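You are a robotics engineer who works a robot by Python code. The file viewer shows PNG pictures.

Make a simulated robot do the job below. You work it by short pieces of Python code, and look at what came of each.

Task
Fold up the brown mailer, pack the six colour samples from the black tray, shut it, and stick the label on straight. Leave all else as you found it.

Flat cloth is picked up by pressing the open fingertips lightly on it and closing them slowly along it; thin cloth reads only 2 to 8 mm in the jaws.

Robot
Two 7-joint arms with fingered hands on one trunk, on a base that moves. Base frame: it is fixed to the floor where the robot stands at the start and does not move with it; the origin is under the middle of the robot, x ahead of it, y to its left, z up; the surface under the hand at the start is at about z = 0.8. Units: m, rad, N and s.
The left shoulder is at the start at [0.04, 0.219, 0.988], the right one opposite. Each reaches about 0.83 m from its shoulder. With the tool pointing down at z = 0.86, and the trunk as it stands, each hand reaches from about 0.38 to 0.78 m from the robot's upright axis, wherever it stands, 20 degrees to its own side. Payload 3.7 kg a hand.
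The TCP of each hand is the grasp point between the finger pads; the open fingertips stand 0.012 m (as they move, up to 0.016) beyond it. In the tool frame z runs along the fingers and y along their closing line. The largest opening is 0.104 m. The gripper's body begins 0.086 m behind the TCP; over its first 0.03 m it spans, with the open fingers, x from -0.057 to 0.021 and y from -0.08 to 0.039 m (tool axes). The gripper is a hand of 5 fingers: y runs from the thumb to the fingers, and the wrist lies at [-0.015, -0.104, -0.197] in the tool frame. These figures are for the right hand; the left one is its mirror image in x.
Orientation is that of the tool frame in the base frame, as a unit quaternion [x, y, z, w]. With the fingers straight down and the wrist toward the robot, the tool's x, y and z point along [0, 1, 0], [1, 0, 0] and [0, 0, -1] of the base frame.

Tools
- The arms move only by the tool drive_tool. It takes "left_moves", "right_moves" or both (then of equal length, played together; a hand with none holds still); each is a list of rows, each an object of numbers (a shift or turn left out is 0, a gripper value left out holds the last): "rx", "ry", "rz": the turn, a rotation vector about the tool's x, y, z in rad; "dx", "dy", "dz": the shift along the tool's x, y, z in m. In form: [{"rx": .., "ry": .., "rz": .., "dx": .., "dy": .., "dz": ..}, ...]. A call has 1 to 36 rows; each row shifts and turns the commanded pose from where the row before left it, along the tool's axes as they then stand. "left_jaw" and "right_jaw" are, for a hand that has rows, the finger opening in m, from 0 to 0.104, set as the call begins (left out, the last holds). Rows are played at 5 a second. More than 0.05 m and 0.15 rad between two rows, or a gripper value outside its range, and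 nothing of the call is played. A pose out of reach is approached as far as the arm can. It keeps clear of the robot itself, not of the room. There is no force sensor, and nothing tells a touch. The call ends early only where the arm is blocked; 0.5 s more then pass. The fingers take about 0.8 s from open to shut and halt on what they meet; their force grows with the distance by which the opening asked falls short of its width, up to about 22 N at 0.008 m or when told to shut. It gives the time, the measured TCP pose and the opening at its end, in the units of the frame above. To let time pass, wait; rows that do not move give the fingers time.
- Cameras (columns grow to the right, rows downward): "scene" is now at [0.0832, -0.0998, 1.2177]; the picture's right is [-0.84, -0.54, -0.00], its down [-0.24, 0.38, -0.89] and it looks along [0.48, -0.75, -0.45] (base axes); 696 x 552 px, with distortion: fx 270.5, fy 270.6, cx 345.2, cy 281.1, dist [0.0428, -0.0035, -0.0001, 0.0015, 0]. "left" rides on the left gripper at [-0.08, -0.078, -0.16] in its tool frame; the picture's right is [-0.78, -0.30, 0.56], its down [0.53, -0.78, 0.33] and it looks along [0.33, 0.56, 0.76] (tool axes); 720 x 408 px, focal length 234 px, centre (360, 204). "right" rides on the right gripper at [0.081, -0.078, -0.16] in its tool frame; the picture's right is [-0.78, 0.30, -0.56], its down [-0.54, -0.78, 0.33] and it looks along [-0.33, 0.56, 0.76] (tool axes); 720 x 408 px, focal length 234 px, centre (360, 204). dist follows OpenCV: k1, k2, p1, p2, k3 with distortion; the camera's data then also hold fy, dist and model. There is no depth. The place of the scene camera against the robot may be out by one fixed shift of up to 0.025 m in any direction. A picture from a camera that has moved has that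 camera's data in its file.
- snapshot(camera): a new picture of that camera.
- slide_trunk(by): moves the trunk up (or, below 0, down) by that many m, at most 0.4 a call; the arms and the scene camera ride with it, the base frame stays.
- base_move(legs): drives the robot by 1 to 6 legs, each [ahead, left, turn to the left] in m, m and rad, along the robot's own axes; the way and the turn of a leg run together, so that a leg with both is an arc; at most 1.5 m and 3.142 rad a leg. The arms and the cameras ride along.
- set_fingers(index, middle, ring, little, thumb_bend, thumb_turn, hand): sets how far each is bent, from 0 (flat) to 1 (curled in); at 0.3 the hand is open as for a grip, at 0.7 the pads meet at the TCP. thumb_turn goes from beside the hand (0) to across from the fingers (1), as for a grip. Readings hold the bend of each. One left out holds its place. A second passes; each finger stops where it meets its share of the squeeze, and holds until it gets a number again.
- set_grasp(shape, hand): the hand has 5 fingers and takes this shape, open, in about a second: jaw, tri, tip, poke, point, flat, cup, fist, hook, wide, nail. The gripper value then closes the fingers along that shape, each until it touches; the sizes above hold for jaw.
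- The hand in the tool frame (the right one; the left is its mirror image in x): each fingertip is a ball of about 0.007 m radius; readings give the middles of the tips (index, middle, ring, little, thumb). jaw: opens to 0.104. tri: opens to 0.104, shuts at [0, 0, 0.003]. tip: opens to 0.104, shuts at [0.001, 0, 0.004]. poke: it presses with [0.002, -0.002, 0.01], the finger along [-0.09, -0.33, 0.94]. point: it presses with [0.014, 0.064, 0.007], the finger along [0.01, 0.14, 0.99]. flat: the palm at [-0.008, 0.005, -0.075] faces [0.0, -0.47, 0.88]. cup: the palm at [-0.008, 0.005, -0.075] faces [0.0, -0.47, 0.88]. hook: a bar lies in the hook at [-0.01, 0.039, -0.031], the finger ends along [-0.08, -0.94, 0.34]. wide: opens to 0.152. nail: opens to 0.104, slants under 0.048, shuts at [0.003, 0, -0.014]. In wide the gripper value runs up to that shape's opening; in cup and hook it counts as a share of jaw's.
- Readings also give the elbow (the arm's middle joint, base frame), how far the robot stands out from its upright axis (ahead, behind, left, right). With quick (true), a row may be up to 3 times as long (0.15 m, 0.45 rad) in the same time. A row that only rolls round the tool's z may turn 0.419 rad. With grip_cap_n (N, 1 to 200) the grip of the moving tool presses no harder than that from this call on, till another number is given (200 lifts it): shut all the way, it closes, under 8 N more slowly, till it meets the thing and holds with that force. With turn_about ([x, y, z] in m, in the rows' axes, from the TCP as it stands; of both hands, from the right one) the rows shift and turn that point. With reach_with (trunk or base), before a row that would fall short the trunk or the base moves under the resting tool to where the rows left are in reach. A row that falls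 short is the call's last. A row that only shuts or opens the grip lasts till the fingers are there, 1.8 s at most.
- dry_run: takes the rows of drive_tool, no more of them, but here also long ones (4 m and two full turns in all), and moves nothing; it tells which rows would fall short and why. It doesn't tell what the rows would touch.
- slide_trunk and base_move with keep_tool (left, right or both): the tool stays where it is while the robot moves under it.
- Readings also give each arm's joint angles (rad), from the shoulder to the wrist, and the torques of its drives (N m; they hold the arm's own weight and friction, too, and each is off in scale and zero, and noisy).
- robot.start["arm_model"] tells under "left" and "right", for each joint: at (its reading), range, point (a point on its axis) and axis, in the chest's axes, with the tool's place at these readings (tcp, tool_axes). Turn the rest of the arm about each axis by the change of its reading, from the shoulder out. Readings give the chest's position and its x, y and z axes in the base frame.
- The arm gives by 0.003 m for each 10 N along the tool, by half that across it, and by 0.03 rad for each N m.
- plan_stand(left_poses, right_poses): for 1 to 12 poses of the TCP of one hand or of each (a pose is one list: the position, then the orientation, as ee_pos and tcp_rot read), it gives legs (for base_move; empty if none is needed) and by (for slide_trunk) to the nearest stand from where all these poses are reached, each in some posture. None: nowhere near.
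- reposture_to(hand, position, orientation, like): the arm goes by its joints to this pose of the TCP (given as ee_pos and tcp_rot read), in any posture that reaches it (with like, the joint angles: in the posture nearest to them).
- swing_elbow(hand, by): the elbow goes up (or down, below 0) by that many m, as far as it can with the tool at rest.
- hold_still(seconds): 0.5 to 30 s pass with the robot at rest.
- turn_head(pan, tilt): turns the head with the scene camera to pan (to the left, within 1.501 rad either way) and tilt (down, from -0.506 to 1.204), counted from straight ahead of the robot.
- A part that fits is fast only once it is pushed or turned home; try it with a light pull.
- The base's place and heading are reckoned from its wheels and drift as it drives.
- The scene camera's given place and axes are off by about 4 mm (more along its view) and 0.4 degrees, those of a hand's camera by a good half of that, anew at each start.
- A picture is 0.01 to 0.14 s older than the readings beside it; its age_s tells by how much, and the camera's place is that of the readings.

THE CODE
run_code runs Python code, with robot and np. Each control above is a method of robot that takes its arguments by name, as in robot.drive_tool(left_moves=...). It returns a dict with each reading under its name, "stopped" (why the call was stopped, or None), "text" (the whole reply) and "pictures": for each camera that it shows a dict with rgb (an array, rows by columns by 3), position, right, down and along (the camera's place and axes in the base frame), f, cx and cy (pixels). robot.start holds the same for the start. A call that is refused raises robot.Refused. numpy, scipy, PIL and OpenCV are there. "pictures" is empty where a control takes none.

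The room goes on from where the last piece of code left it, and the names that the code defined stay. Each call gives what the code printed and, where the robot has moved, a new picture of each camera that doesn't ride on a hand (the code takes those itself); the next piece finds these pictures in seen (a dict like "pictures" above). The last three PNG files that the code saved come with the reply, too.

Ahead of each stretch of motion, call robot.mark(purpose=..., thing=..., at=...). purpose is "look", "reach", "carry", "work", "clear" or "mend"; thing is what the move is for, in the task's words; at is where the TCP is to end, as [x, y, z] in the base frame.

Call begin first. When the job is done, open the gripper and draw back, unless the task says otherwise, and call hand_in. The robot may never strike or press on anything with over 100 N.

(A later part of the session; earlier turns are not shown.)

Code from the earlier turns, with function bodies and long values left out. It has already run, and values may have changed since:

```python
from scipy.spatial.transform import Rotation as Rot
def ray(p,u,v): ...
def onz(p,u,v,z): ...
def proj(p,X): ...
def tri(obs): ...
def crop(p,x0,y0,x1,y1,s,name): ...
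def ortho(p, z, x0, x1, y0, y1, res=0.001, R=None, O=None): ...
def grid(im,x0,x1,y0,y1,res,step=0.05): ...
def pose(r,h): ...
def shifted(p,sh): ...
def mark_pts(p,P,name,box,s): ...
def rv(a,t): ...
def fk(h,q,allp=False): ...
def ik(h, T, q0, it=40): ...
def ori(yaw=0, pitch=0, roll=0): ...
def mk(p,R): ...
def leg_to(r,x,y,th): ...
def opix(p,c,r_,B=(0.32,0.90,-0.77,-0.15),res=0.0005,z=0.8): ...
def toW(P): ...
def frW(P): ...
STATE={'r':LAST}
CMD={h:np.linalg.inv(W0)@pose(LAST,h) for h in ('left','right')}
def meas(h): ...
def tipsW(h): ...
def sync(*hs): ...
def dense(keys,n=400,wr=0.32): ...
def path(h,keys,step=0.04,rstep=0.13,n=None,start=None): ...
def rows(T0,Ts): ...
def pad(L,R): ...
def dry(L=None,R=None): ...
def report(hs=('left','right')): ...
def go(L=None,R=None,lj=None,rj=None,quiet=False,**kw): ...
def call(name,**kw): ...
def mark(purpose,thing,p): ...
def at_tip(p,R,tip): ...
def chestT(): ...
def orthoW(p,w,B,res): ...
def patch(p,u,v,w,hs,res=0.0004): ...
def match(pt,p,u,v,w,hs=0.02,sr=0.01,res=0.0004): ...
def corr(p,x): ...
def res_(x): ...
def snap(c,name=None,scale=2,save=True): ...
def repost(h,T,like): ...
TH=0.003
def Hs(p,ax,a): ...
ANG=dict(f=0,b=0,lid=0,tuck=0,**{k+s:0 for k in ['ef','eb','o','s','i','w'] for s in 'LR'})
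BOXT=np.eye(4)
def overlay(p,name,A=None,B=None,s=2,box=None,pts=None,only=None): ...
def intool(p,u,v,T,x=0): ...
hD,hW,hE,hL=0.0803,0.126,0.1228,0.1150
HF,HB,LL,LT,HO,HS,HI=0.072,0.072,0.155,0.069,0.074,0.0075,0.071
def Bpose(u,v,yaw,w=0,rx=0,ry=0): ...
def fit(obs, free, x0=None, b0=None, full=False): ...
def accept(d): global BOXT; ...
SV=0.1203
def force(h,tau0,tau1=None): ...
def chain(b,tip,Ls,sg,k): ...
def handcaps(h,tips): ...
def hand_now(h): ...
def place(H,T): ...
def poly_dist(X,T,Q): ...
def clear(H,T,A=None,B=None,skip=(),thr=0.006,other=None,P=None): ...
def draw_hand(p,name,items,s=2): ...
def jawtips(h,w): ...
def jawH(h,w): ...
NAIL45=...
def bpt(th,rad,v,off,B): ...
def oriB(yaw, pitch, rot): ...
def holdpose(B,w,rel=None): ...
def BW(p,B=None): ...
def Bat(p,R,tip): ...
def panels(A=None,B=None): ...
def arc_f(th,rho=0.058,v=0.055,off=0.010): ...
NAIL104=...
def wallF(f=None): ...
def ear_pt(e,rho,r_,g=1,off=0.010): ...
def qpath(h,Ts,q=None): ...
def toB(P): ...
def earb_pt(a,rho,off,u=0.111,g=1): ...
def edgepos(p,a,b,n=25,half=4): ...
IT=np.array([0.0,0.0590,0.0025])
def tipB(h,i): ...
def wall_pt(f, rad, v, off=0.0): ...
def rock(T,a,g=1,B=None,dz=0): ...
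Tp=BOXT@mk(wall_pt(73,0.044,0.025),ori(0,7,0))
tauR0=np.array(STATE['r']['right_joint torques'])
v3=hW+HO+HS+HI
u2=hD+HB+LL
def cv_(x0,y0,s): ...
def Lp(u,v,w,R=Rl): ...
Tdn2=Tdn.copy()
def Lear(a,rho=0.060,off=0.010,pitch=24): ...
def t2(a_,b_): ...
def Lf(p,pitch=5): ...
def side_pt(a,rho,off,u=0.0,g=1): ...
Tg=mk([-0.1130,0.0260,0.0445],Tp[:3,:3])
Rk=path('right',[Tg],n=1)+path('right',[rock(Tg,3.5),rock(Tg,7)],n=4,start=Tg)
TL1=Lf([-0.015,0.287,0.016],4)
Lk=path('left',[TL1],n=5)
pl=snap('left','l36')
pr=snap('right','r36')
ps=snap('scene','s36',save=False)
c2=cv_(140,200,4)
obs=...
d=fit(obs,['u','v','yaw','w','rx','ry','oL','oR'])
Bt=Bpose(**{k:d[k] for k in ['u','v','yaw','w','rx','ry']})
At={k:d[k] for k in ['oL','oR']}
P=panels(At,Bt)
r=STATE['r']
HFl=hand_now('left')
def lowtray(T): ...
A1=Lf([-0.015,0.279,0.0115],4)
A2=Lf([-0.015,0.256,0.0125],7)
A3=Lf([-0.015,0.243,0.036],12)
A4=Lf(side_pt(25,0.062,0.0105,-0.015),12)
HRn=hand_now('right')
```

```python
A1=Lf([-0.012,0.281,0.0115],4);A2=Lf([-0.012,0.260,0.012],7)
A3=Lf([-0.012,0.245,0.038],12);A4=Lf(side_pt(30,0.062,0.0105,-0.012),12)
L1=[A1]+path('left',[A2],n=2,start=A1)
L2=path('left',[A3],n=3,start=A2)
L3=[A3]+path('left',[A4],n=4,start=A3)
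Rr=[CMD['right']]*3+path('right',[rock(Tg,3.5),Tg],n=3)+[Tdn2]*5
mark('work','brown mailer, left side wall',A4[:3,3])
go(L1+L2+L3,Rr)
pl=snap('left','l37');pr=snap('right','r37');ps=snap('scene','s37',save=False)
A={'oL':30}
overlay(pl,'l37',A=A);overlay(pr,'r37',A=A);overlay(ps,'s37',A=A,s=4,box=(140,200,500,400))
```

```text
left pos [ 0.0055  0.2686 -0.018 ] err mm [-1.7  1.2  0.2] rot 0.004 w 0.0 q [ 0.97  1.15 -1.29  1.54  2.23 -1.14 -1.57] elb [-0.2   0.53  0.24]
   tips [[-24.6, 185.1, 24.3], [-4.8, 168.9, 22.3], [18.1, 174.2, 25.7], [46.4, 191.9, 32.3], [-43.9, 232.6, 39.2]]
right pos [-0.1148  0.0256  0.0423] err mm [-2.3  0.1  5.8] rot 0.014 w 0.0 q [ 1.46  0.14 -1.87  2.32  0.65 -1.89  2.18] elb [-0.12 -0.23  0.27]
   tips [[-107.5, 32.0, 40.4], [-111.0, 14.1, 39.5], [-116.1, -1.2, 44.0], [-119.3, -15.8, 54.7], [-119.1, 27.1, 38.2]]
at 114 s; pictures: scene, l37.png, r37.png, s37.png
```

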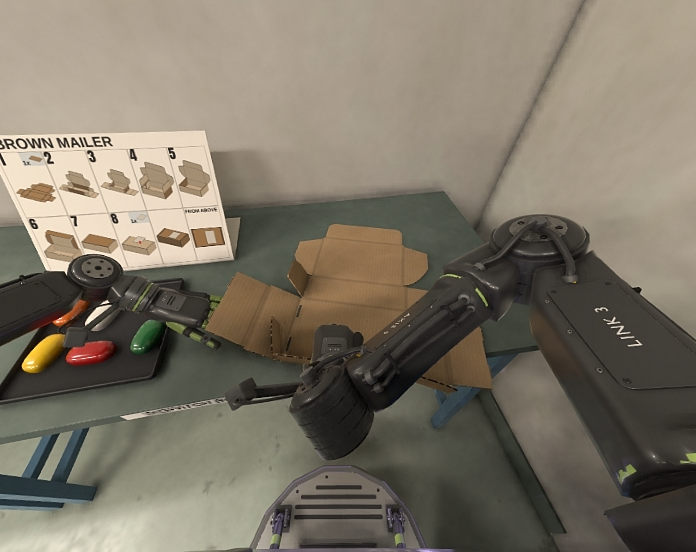

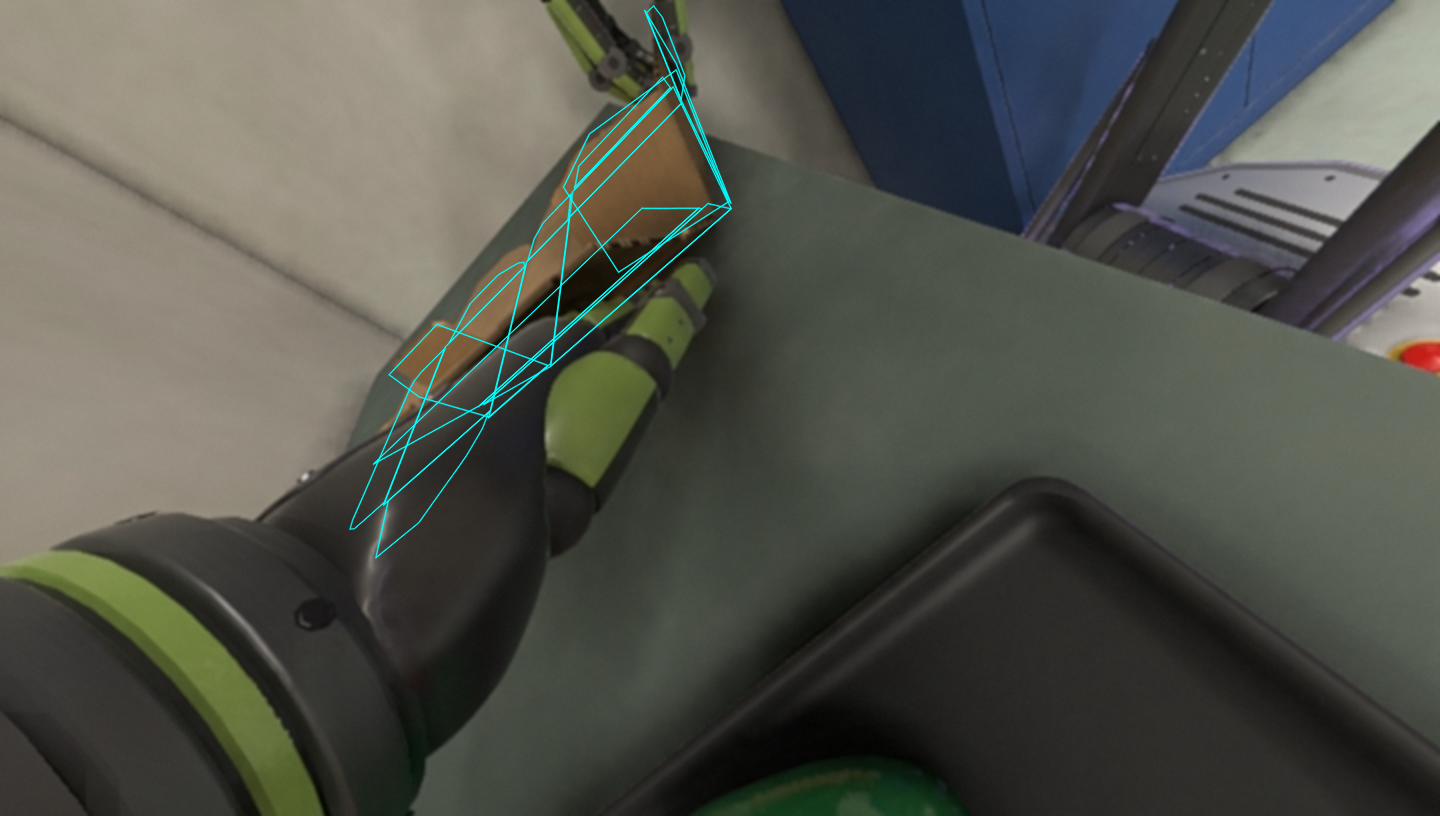

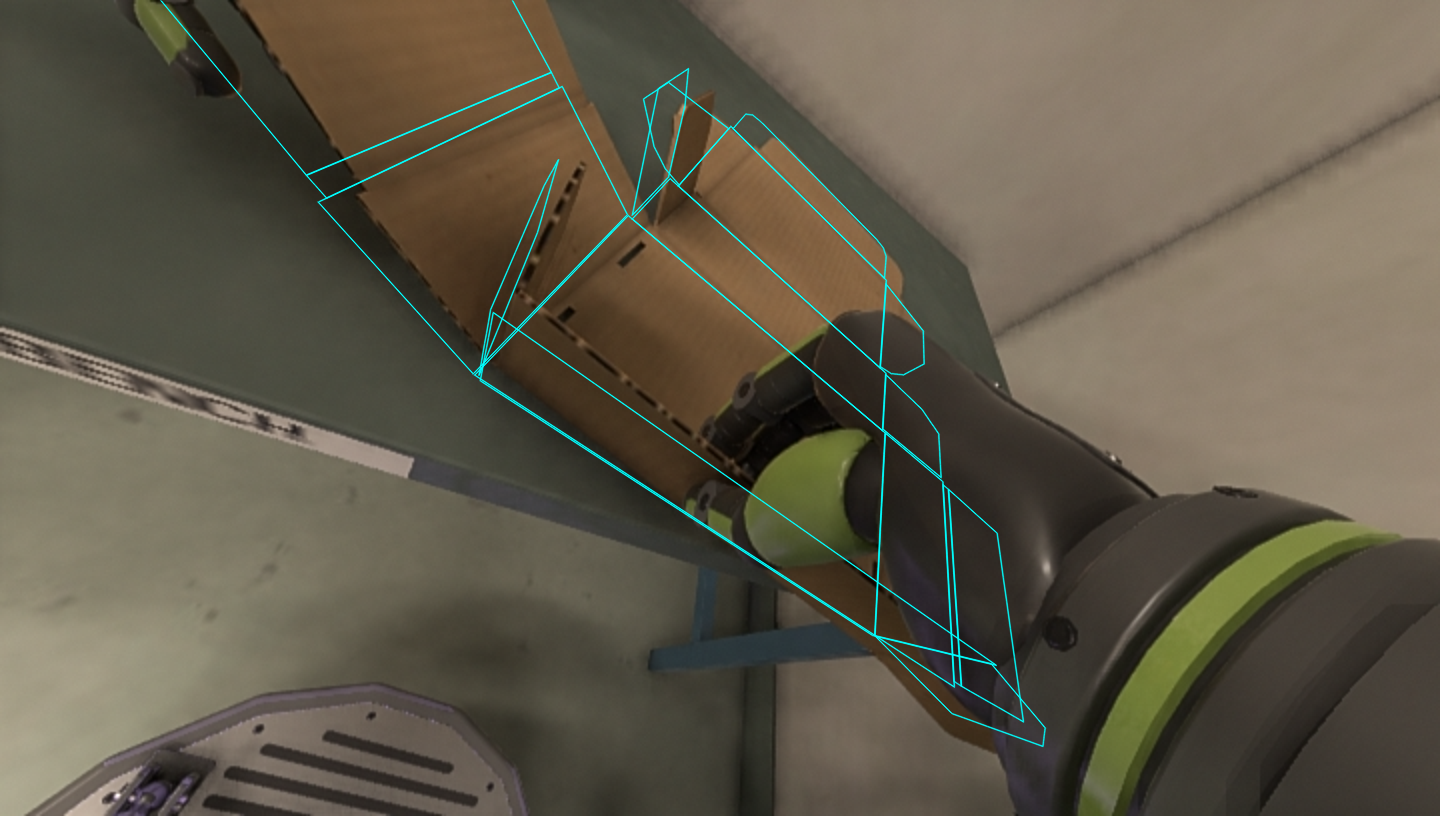

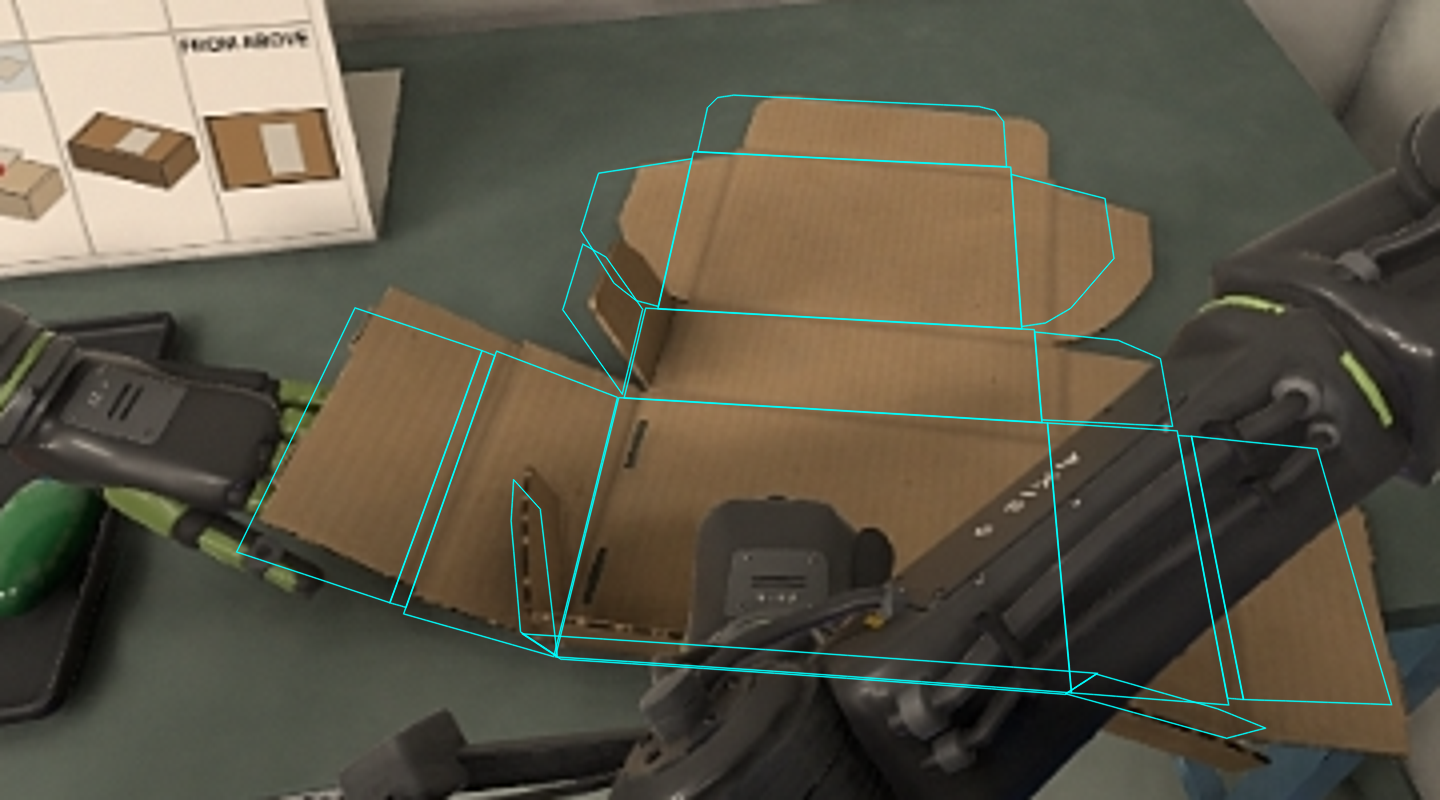

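```python
obs=[('r37','oL',(-hD,hW+HO),358,194),('r37','oL',(hD,hW+HO),591,102),('r37','base',(0.0585,SV,TH),643,244),('r37','base',(0.0265,SV,TH),620,266),
('s37','iL',(-0.0737,v3),*c2(262,518)),('s37','iL',(0.0737,v3),*c2(390,288)),('s37','iR',(-0.0737,-v3),*c2(1409,756)),('s37','base',(0.0585,SV,TH),*c2(643,421)),('s37','base',(0.0265,SV,TH),*c2(628,467)),('s37','base',(-0.0265,SV,TH),*c2(604,548)),('s37','base',(-0.0585,SV,TH),*c2(588,603)),
('s37','oL',(hD,hW+HO),*c2(526,340)),('s37','lid',(u2,0.112),*c2(742,150)),('s37','lid',(u2,-0.112),*c2(1049,179)),('s37','iR',(0.0737,-v3),*c2(1362,508))]
d=fit(obs,['u','v','yaw','w','rx','ry','oL','iL'],x0={'oL':25})
print(force('right',tauR0))
```

```text
{'u': -0.0365, 'v': -0.0249, 'yaw': -16.7626, 'w': -0.0008, 'rx': 0.7539, 'ry': 0.323, 'oL': 28.5891, 'iL': -0.0817} res [-1.5 -0.1  1.5  0.5  0.5  0.7  0.1  0.7 -0.7  0.2  0.5 -0.1  0.1  1.4
  0.7 -0.5  0.8 -0.6  0.2 -0.1 -0.2 -0.   0.4 -0.7  0.2  0.1  0.7  1.4
 -2.9 -3.9]
[  2.1426   3.3925 -10.4634]
at 114 s; pictures: none, as the robot has not moved
```

```python
accept({'u':d['u'],'v':d['v'],'yaw':d['yaw'],'oL':28.6})
print(tipB('left',1))
keys=[Lf(side_pt(a,0.061,0.0105,u),12) for a,u in ((38,-0.032),(48,-0.046),(60,-0.055),(72,-0.055),(82,-0.055))]
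for a,T in zip((38,48,60,72,82),keys):print(a,clear(HFl,T,A={'oL':a},thr=0.005,other=(HRn,Tdn2)))
mark('work','brown mailer, left side wall',keys[-1][:3,3])
go(L=path('left',keys,step=0.012))
pl=snap('left','l38');pr=snap('right','r38');ps=snap('scene','s38',save=False)
A={'oL':82,'efL':82}
overlay(pl,'l38',A=A);overlay(pr,'r38',A=A);overlay(ps,'s38',A=A,s=4,box=(140,200,500,400))
```

```text
[-0.0255  0.1947  0.0223]
38 {'m2-oL': 2}
48 {'m2-oL': 2}
60 {'m2-oL': 1}
72 {'m2-oL': 1}
82 {'m2-efL': 0, 'r2-efL': 4, 'm2-oL': 1}
left pos [-0.0308  0.2284  0.0157] err mm [-1.3 -0.8 -3.2] rot 0.005 w 0.0 q [ 1.03  1.18 -1.31  1.76  2.2  -1.11 -1.45] elb [-0.2   0.54  0.25]
   tips [[-67.4, 147.9, 55.8], [-50.6, 131.2, 60.3], [-25.7, 133.5, 59.8], [3.8, 149.0, 66.4], [-83.0, 196.7, 72.9]]
at 115 s; pictures: scene, l38.png, r38.png, s38.png
```

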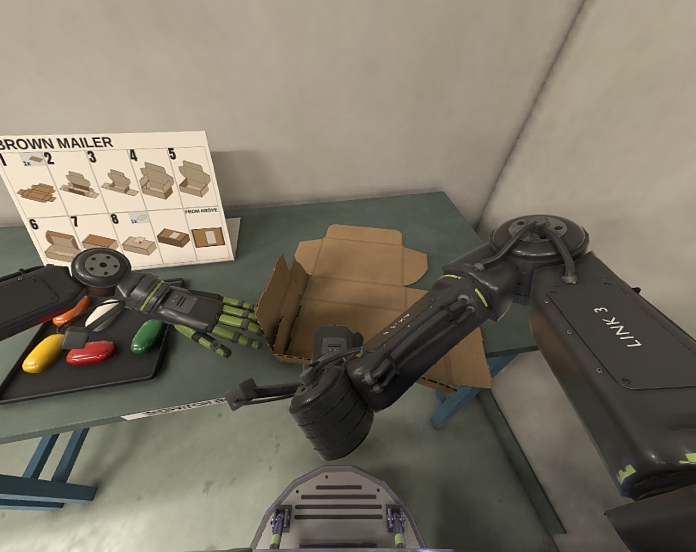

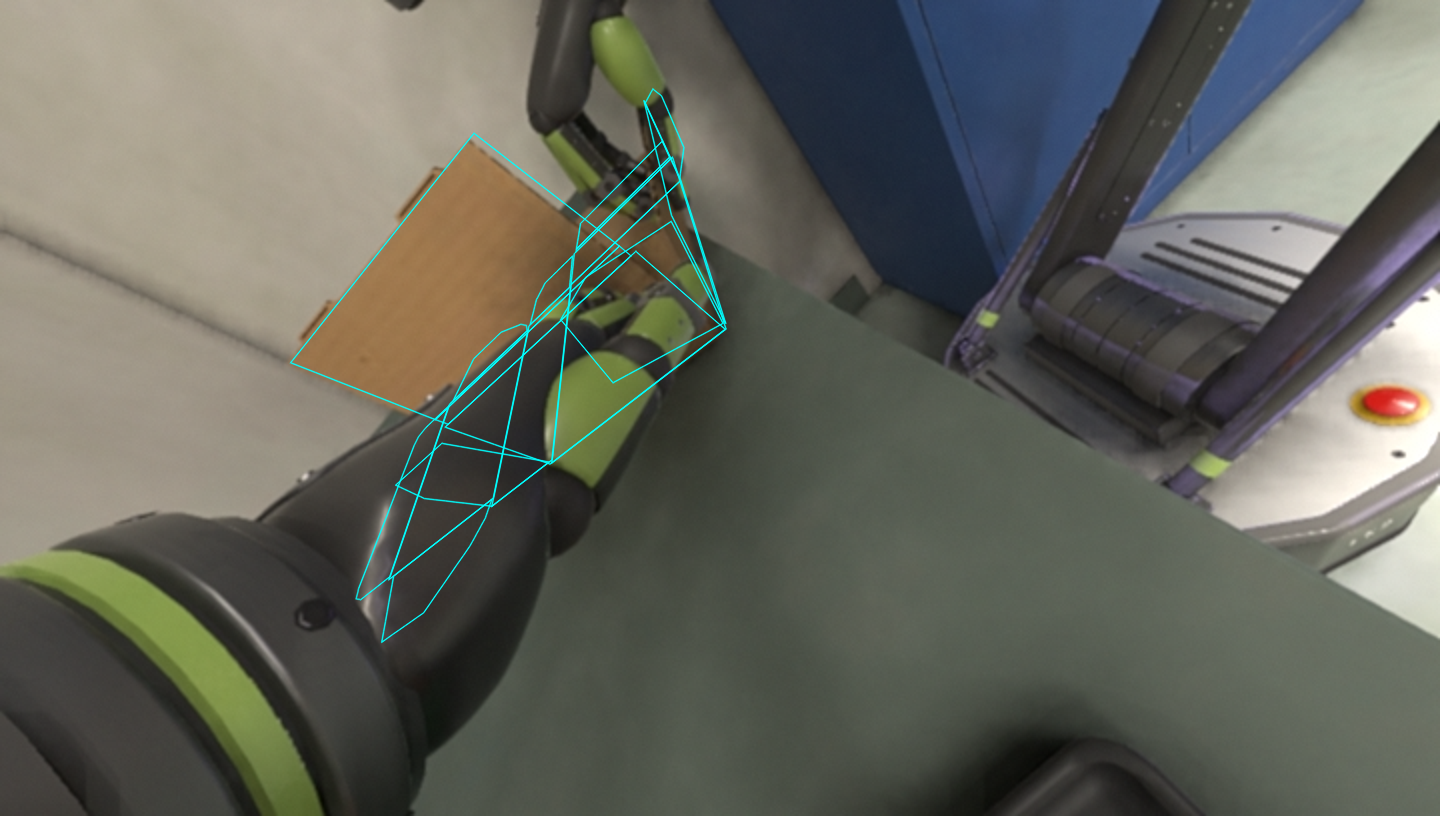

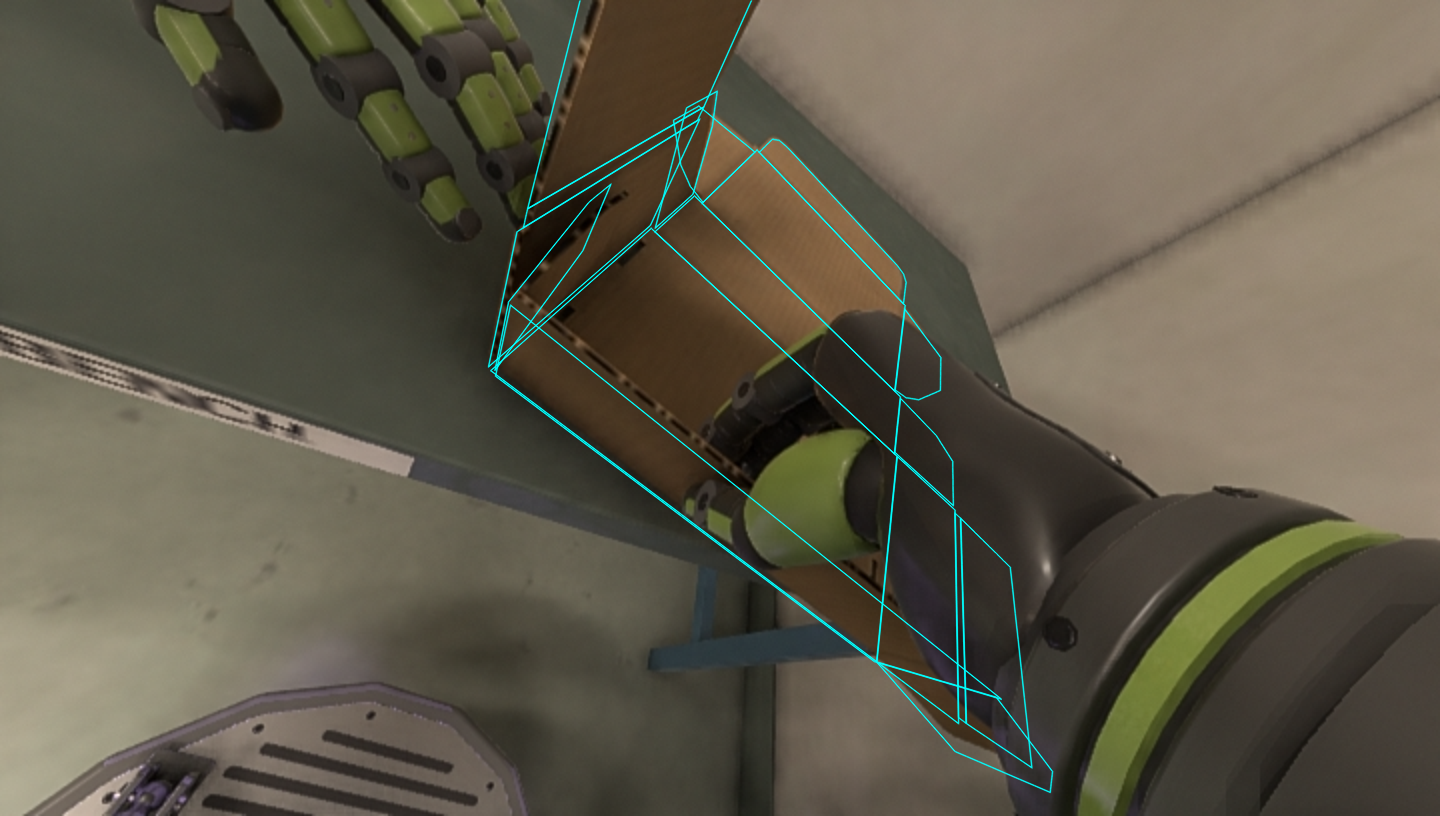

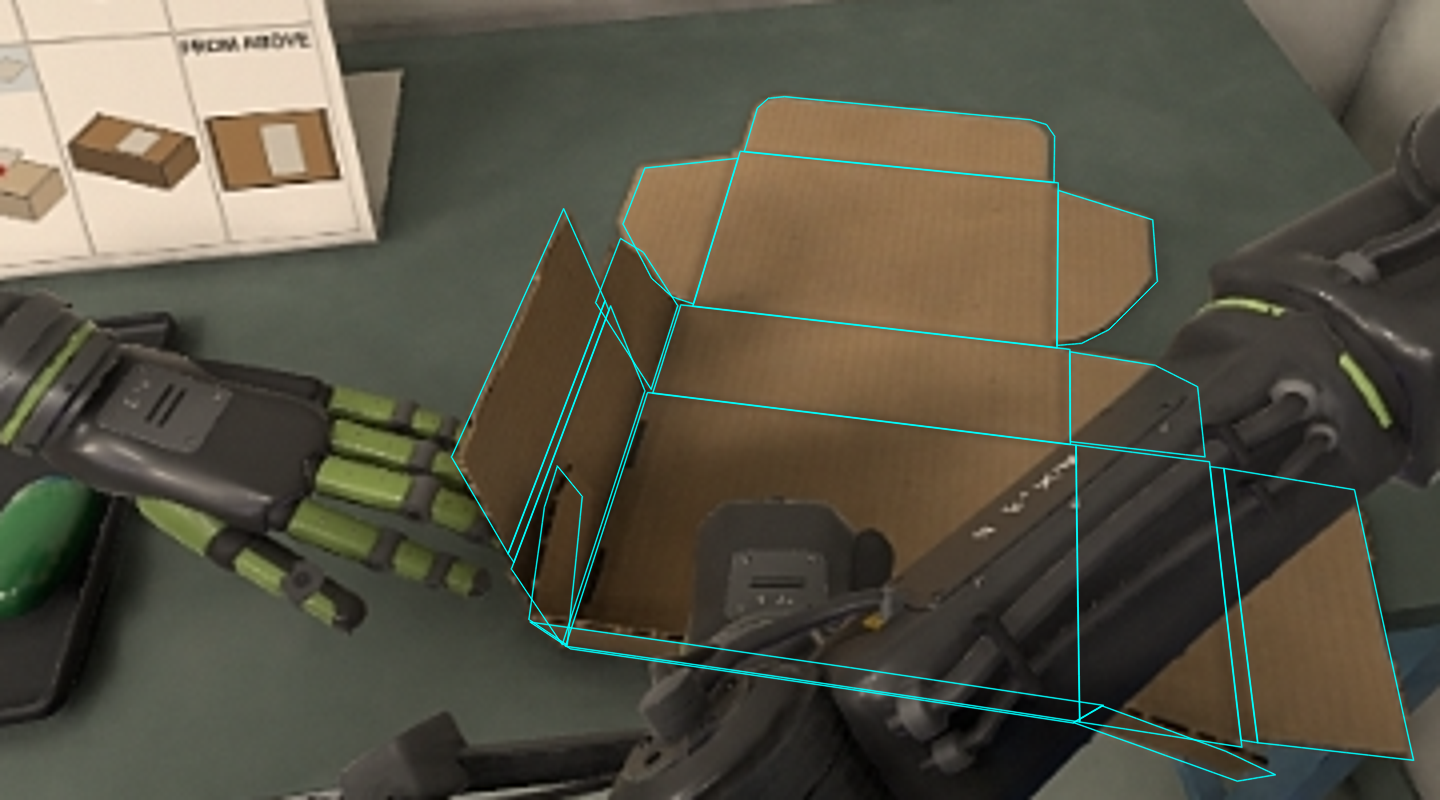

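```python
K1=path('left',[Lf(side_pt(92,0.061,0.0105,-0.055),12)],n=2)
back=[Lf(side_pt(a,0.063,0.0115,-0.055),12) for a in (80,65,52)]+[Lf([-0.065,0.215,0.045],12),Lf([-0.09,0.262,0.085],10)]
Tls=mk([-0.075,0.36,0.13],Rot.from_euler('z',-8.3,degrees=True).as_matrix()@ori(-68,8))
K2=path('left',back,step=0.025,start=K1[-1]);K3=path('left',[Tls],step=0.035,start=K2[-1])
for T in K2[2:]+K3:print(np.round(T[:3,3],3),lowtray(T),clear(HFl,T,A={'oL':46},thr=0.012,other=(HRn,Tdn2)))
Tg2=mk([-0.1145,0.0256,0.048],Tp[:3,:3])
Tg3=mk([-0.090,0.030,0.048],Rot.from_euler('z',5,degrees=True).as_matrix()@Tp[:3,:3])
Tg4=Tg3.copy();Tg4[2,3]=0.0445
Rr=[CMD['right']]*(len(K1)+len(K2)-1)+[Tg2]+path('right',[Tg3],n=4,start=Tg2)+[Tg4]
dry(K1+K2+K3,Rr)
```

```text
[-0.019  0.28   0.003] 0.0906 {'m2-sL': 12}
[-0.019  0.303  0.004] 0.0713 {}
[-0.021  0.323  0.014] 0.0699 {}
[-0.024  0.34   0.029] 0.0811 {}
[-0.029  0.353  0.047] 0.0931 {}
[-0.038  0.354  0.064] 0.1096 {}
[-0.047  0.356  0.081] 0.1281 {}
[-0.056  0.357  0.097] 0.1443 {}
[-0.066  0.359  0.113] 0.1629 {}
[-0.075  0.36   0.13 ] 0.1794 {}
every row is in reach
left fingertips at the last pose, as now bent (base frame): [[0.381, -0.285, 0.964], [0.402, -0.296, 0.968], [0.425, -0.287, 0.968], [0.448, -0.265, 0.976], [0.352, -0.244, 0.984]]
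right fingertips at the last pose, as now bent (base frame): [[0.308, -0.505, 0.847], [0.301, -0.523, 0.847], [0.294, -0.537, 0.85], [0.288, -0.551, 0.862], [0.294, -0.508, 0.845]]
at 115 s; pictures: scene
```

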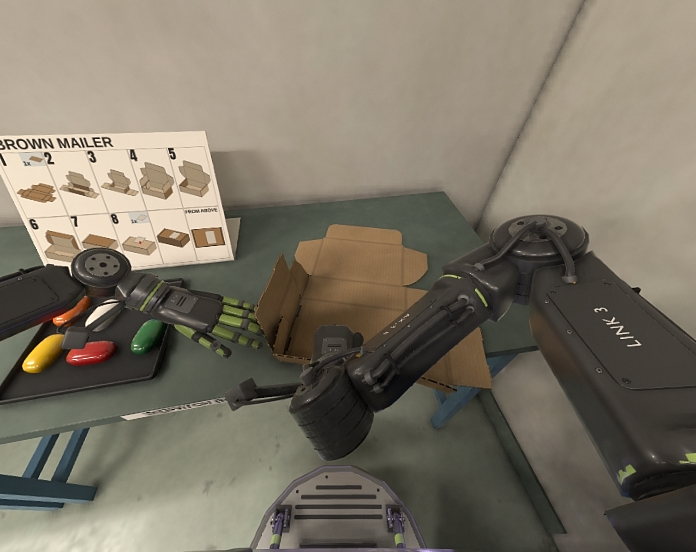

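```python
go(L=K1,quiet=True)
mark('clear','brown mailer, left side wall',Tls[:3,3])
go(K2+K3,Rr[len(K1):])
ps=snap('scene','s39',save=False);pr=snap('right','r39');pl=snap('left','l39')
crop(ps,140,200,500,400,4,'a')
```

```text
left pos [-0.0764  0.359   0.1284] err mm [-1.4 -1.  -1.6] rot 0.012 w 0.0 q [ 1.11  1.82 -1.24  2.07  2.35 -1.01 -1.2 ] elb [-0.37  0.59  0.35]
   tips [[-67.0, 268.7, 163.1], [-42.1, 262.6, 164.0], [-23.7, 277.1, 167.0], [-5.8, 304.8, 175.0], [-104.8, 301.9, 182.7]]
right pos [-0.0913  0.0316  0.0472] err mm [-1.3  1.6  2.7] rot 0.009 w 0.0 q [ 1.5   0.18 -1.87  2.27  0.63 -1.75  2.06] elb [-0.12 -0.25  0.29]
   tips [[-84.0, 40.0, 43.7], [-86.5, 20.5, 44.5], [-90.0, 4.5, 48.2], [-92.1, -9.9, 60.0], [-96.4, 35.1, 43.4]]
at 120 s; pictures: scene, r39.png, l39.png, a.png
```

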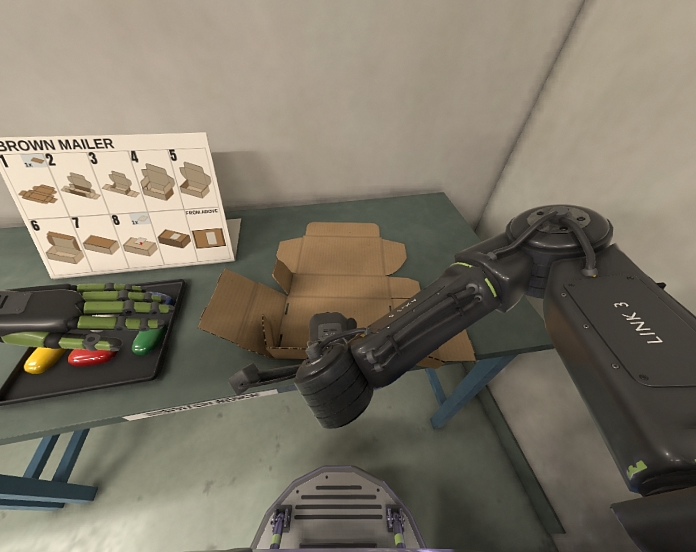

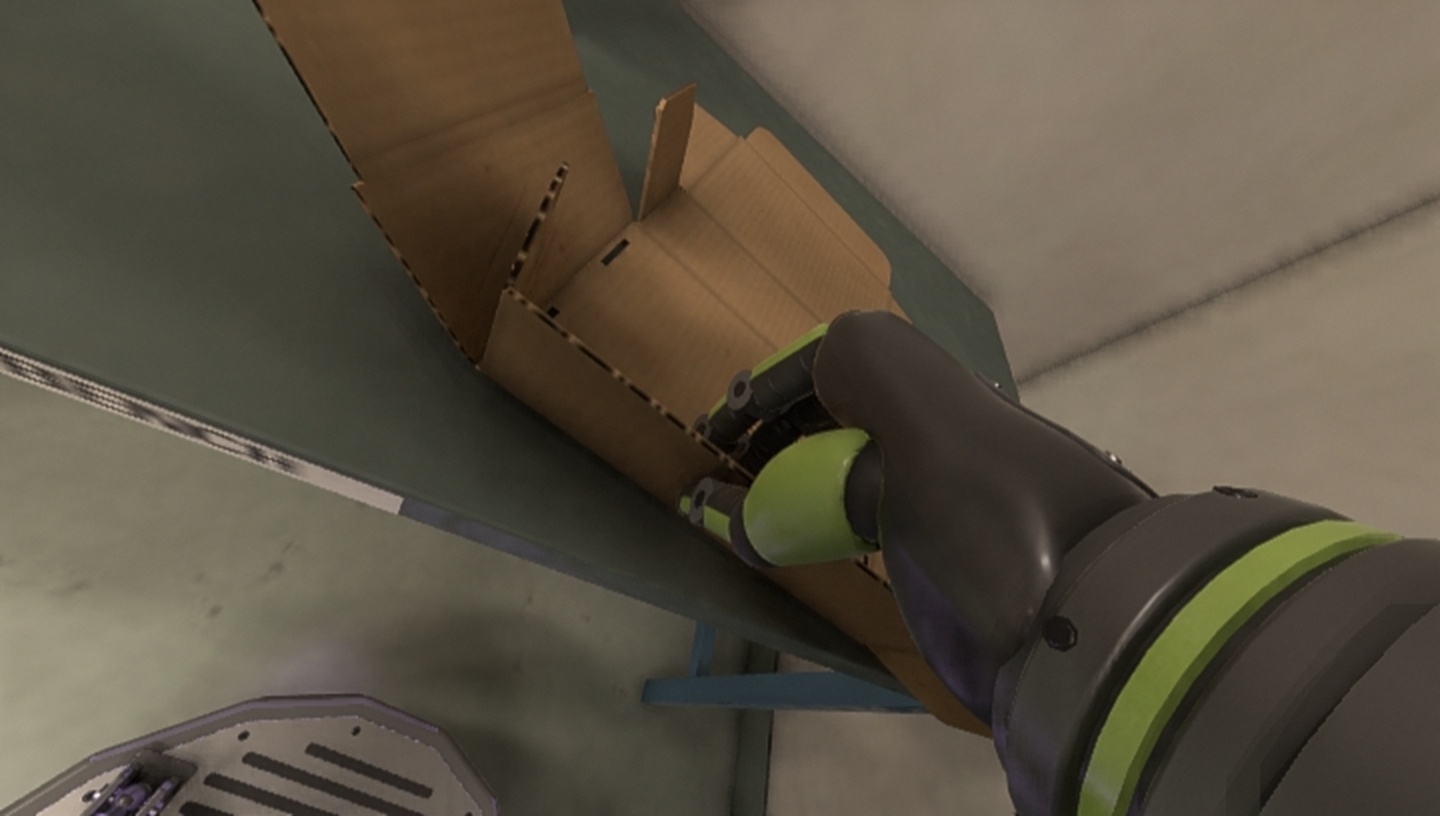

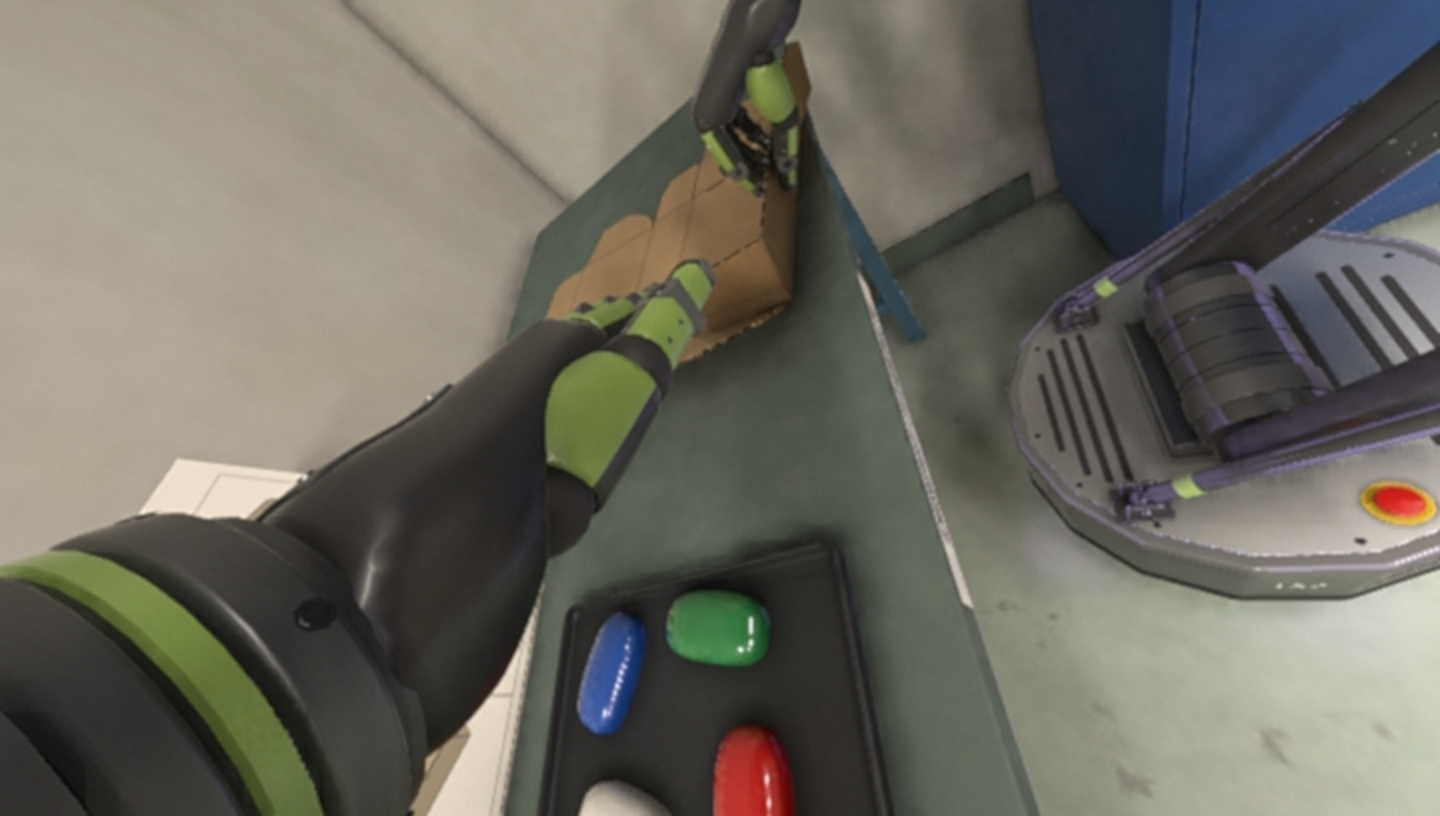

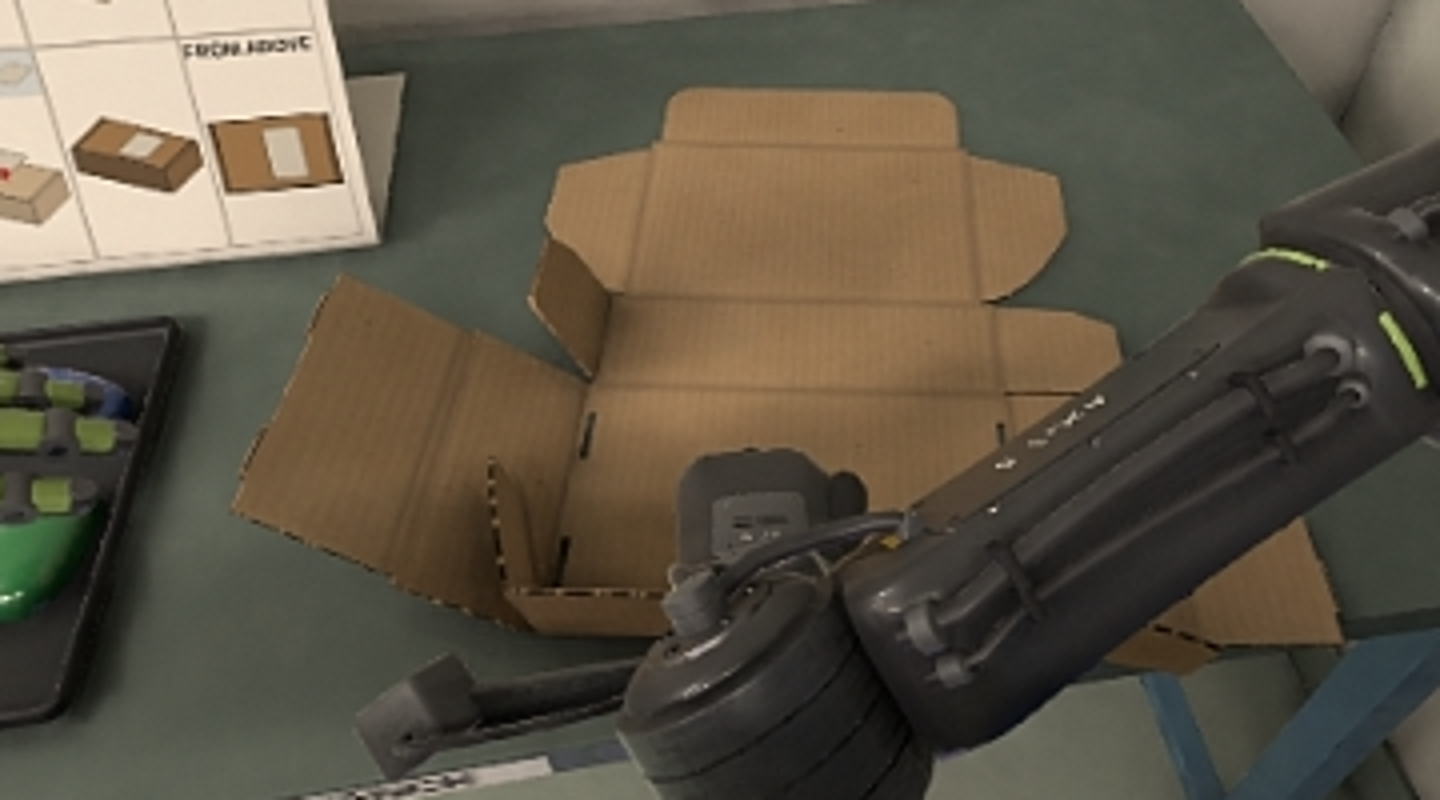

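```python
obs=[('r39','oL',(-hD,hW+HO),353,186),('r39','oL',(hD,hW+HO),592,89),('r39','base',(0.0585,SV,TH),627,241),('r39','base',(0.0265,SV,TH),605,263),('r39','f',(-hD-HF,hE),508,290),('r39','efL',(-hD-0.054,hE+0.075),565,165),('r39','ebL',(hD+0.054,hE+0.075),695,85),
('s39','iL',(-0.0737,v3),*c2(232,511)),('s39','iL',(0.0737,v3),*c2(343,273)),('s39','iR',(-0.0737,-v3),*c2(1341,644)),('s39','base',(0.0585,SV,TH),*c2(593,413)),('s39','base',(0.0265,SV,TH),*c2(584,459)),('s39','base',(-0.0265,SV,TH),*c2(567,537)),('s39','base',(0.0585,-SV,TH),*c2(1001,423)),
('s39','lid',(u2,0.112),*c2(662,141)),('s39','lid',(u2,-0.112),*c2(960,148)),('s39','f',(-hD-HF,hE),*c2(508,592)),('s39','efL',(-hD-0.054,hE+0.075),*c2(491,459)),('s39','efR',(-hD-0.054,-hE-0.075),*c2(1218,651))]
d=fit(obs,['u','v','yaw','w','oL','iL','f','efL','efR','ebL'],x0={'oL':43})
```

```text
{'u': -0.0072, 'v': -0.0044, 'yaw': -10.1823, 'w': -0.0001, 'oL': 40.8728, 'iL': -4.6362, 'f': 80.7252, 'efL': 71.9166, 'efR': -11.1346, 'ebL': 70.9312} res [-0.6  1.7  1.1 -0.3  0.4 -0.2 -0.8  0.4 -1.5  0.5 -1.6  1.9  1.  -2.1
 -0.1 -0.  -0.6 -0.4 -0.2  0.   0.4 -1.8  0.3 -2.   0.1 -1.1  0.6 -1.3
  0.2 -0.5  1.3 -0.3 -0.2 -2.4  0.7 -2.1  0.2  0. ]
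at 120 s; pictures: none, as the robot has not moved
```

```python
accept({k:d[k] for k in ['u','v','yaw','oL','efL','efR','ebL']});ANG['f']=73;ANG['oL']=40
mx=np.array([-1,1,1]);HR104=handcaps('right',np.array(NAIL104)*mx);HR45=handcaps('right',np.array(NAIL45)*mx);HL40=jawH('left',0.04);HL0=jawH('left',0.003)
print(np.array(NAIL104),np.array(NAIL45))
TpL=BOXT@mk(wall_pt(73,0.044,0.010),ori(0,7,0));print(TpL[:3,3])
def Rear(e,rho=0.055,r_=0.046,off=0.010,pitch=0,yaw=90):return wallF()@at_tip(ear_pt(e,rho,r_,-1,off),ori(yaw,pitch),IT)
def RearB(e,rho=0.055,r_=0.046,off=0.010,pitch=0,yaw=90):
    p=(wallF()@np.r_[ear_pt(e,rho,r_,-1,off),1])[:3];return at_tip(p,BOXT[:3,:3]@ori(yaw,pitch),IT)
for F_ in (Rear,RearB):
  print(F_.__name__)
  for e in (-25,-11,20,50,80,110,130,144):
    T=F_(e);print(e,np.round(T[:3,3],3),clear(HR104,T,A={'efR':max(e,-11)},thr=0.006,other=(HL0,TpL)))
```

```text
[[-0.0002  0.0579  0.0019]
 [ 0.0095 -0.0026 -0.0459]
 [ 0.0254 -0.0069 -0.0526]
 [ 0.0374 -0.009  -0.0569]
 [ 0.0005 -0.0589  0.0021]] [[-0.0015  0.0292 -0.0138]
 [ 0.0086 -0.0037 -0.0464]
 [ 0.0248 -0.0063 -0.055 ]
 [ 0.0356 -0.008  -0.0624]
 [-0.0011 -0.0303 -0.0151]]
[-0.0985  0.0222  0.0426]
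Rear
-25 [-0.171 -0.206  0.04 ] {}
-11 [-0.161 -0.214  0.043] {'i1-efR': 0, 'i2-efR': 0}
20 [-0.133 -0.222  0.052] {'i1-efR': 1, 'i2-efR': 1}
50 [-0.106 -0.215  0.06 ] {'i1-efR': 1, 'i2-efR': 1}
80 [-0.086 -0.195  0.065] {'i1-efR': 1, 'i2-efR': 1}
110 [-0.079 -0.167  0.065] {'i1-efR': -1, 'i2-efR': 1}
130 [-0.082 -0.148  0.064] {'i1-efR': -1, 'i2-efR': 0}
144 [-0.087 -0.135  0.061] {'i1-efR': -2, 'i2-efR': -1}
RearB
-25 [-0.17  -0.206  0.04 ] {}
-11 [-0.16  -0.215  0.044] {'i1-efR': -5, 'i2-efR': -4}
20 [-0.132 -0.223  0.052] {'i1-efR': -4, 'i2-efR': -3}
50 [-0.106 -0.215  0.06 ] {'i1-efR': -2, 'i2-efR': -1}
80 [-0.086 -0.195  0.065] {'i1-efR': 0, 'i2-efR': 1}
110 [-0.078 -0.167  0.066] {'i1-efR': 1, 'i2-efR': 1}
130 [-0.081 -0.148  0.064] {'i1-efR': 2, 'i2-efR': 1}
144 [-0.087 -0.136  0.061] {'i1-efR': 2, 'i2-efR': 1}
at 120 s; pictures: none, as the robot has not moved
```

```python
def up(T,dz,du=0,dv=0):
    T=T.copy();T[:3,3]+=[du,dv,dz];return T
HR40=jawH('right',0.04)
Rs=up(RearB(-30,off=0.012),0.065)
R0=CMD['right'];Ru=up(R0,0.065,du=-0.012)
Rr=[up(R0,0.002,du=-0.004)]*2+path('right',[Ru,Rs],step=0.035,start=up(R0,0.002,du=-0.004))
Lu=up(TpL,0.075,du=-0.012)
Lm=mk([-0.10,0.2,0.15],Rot.from_euler('z',-10,degrees=True).as_matrix()@ori(-30,7))
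Ll=path('left',[Lm,Lu],step=0.035)
Ll=[CMD['left']]*(len(Rr)-len(Ll)+1)+Ll
print(len(Rr),len(Ll))
Lq,Rq=pad(Ll,Rr)
for a_,b_ in zip(Lq,Rq):print(np.round(a_[:3,3],3),np.round(b_[:3,3],3),clear(HL40,a_,thr=0.01,other=(HR40,b_)),clear(HR40,b_,thr=0.008))
dry(Ll,Rr)
```

```text
16 17
[-0.075  0.36   0.13 ] [-0.094  0.03   0.046] {} {}
[-0.075  0.36   0.13 ] [-0.094  0.03   0.046] {} {}
[-0.075  0.36   0.13 ] [-0.097  0.03   0.079] {} {}
[-0.075  0.36   0.13 ] [-0.104  0.03   0.109] {} {}
[-0.075  0.36   0.13 ] [-0.12   0.01   0.109] {} {}
[-0.075  0.36   0.13 ] [-0.129 -0.01   0.109] {} {}
[-0.081  0.334  0.138] [-0.135 -0.029  0.109] {} {}
[-0.086  0.306  0.143] [-0.14  -0.048  0.108] {} {}
[-0.091  0.277  0.147] [-0.145 -0.067  0.108] {} {}
[-0.095  0.244  0.149] [-0.15  -0.085  0.107] {} {}
[-0.099  0.212  0.15 ] [-0.154 -0.104  0.107] {} {}
[-0.102  0.18   0.149] [-0.158 -0.123  0.106] {} {}
[-0.104  0.148  0.146] [-0.162 -0.141  0.106] {} {}
[-0.106  0.116  0.141] [-0.167 -0.161  0.105] {} {}
[-0.108  0.085  0.134] [-0.171 -0.181  0.104] {} {}
[-0.109  0.054  0.126] [-0.175 -0.201  0.103] {} {}
[-0.111  0.022  0.118] [-0.175 -0.201  0.103] {} {}
left hand would fall short: row 10, 11, 12, 13, 14, 15, 16, 17 (row 10: joint 4 at its end (1 is at the shoulder); short by 0.018 m and 0.07 rad; the last pose is in reach with the trunk moved by -0.05 m; with reach_with the robot looks for a place from which the rows are in reach)
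right hand would fall short: row 6, 7, 8, 9, 10, 11, 12, 13, 14, 15, 16 (row 6: joint 4 at its end (1 is at the shoulder); short by 0.014 m and 0.07 rad; another posture of the arm reaches the last pose; with reach_with the robot looks for a place from which the rows are in reach)
left fingertips at the last pose, as now bent (base frame): [[0.355, -0.562, 0.952], [0.375, -0.546, 0.952], [0.375, -0.523, 0.955], [0.364, -0.493, 0.964], [0.306, -0.572, 0.973]]
right fingertips at the last pose, as now bent (base frame): [[0.154, -0.705, 0.903], [0.171, -0.714, 0.904], [0.185, -0.722, 0.908], [0.199, -0.728, 0.92], [0.154, -0.718, 0.904]]
at 120 s; pictures: scene
```

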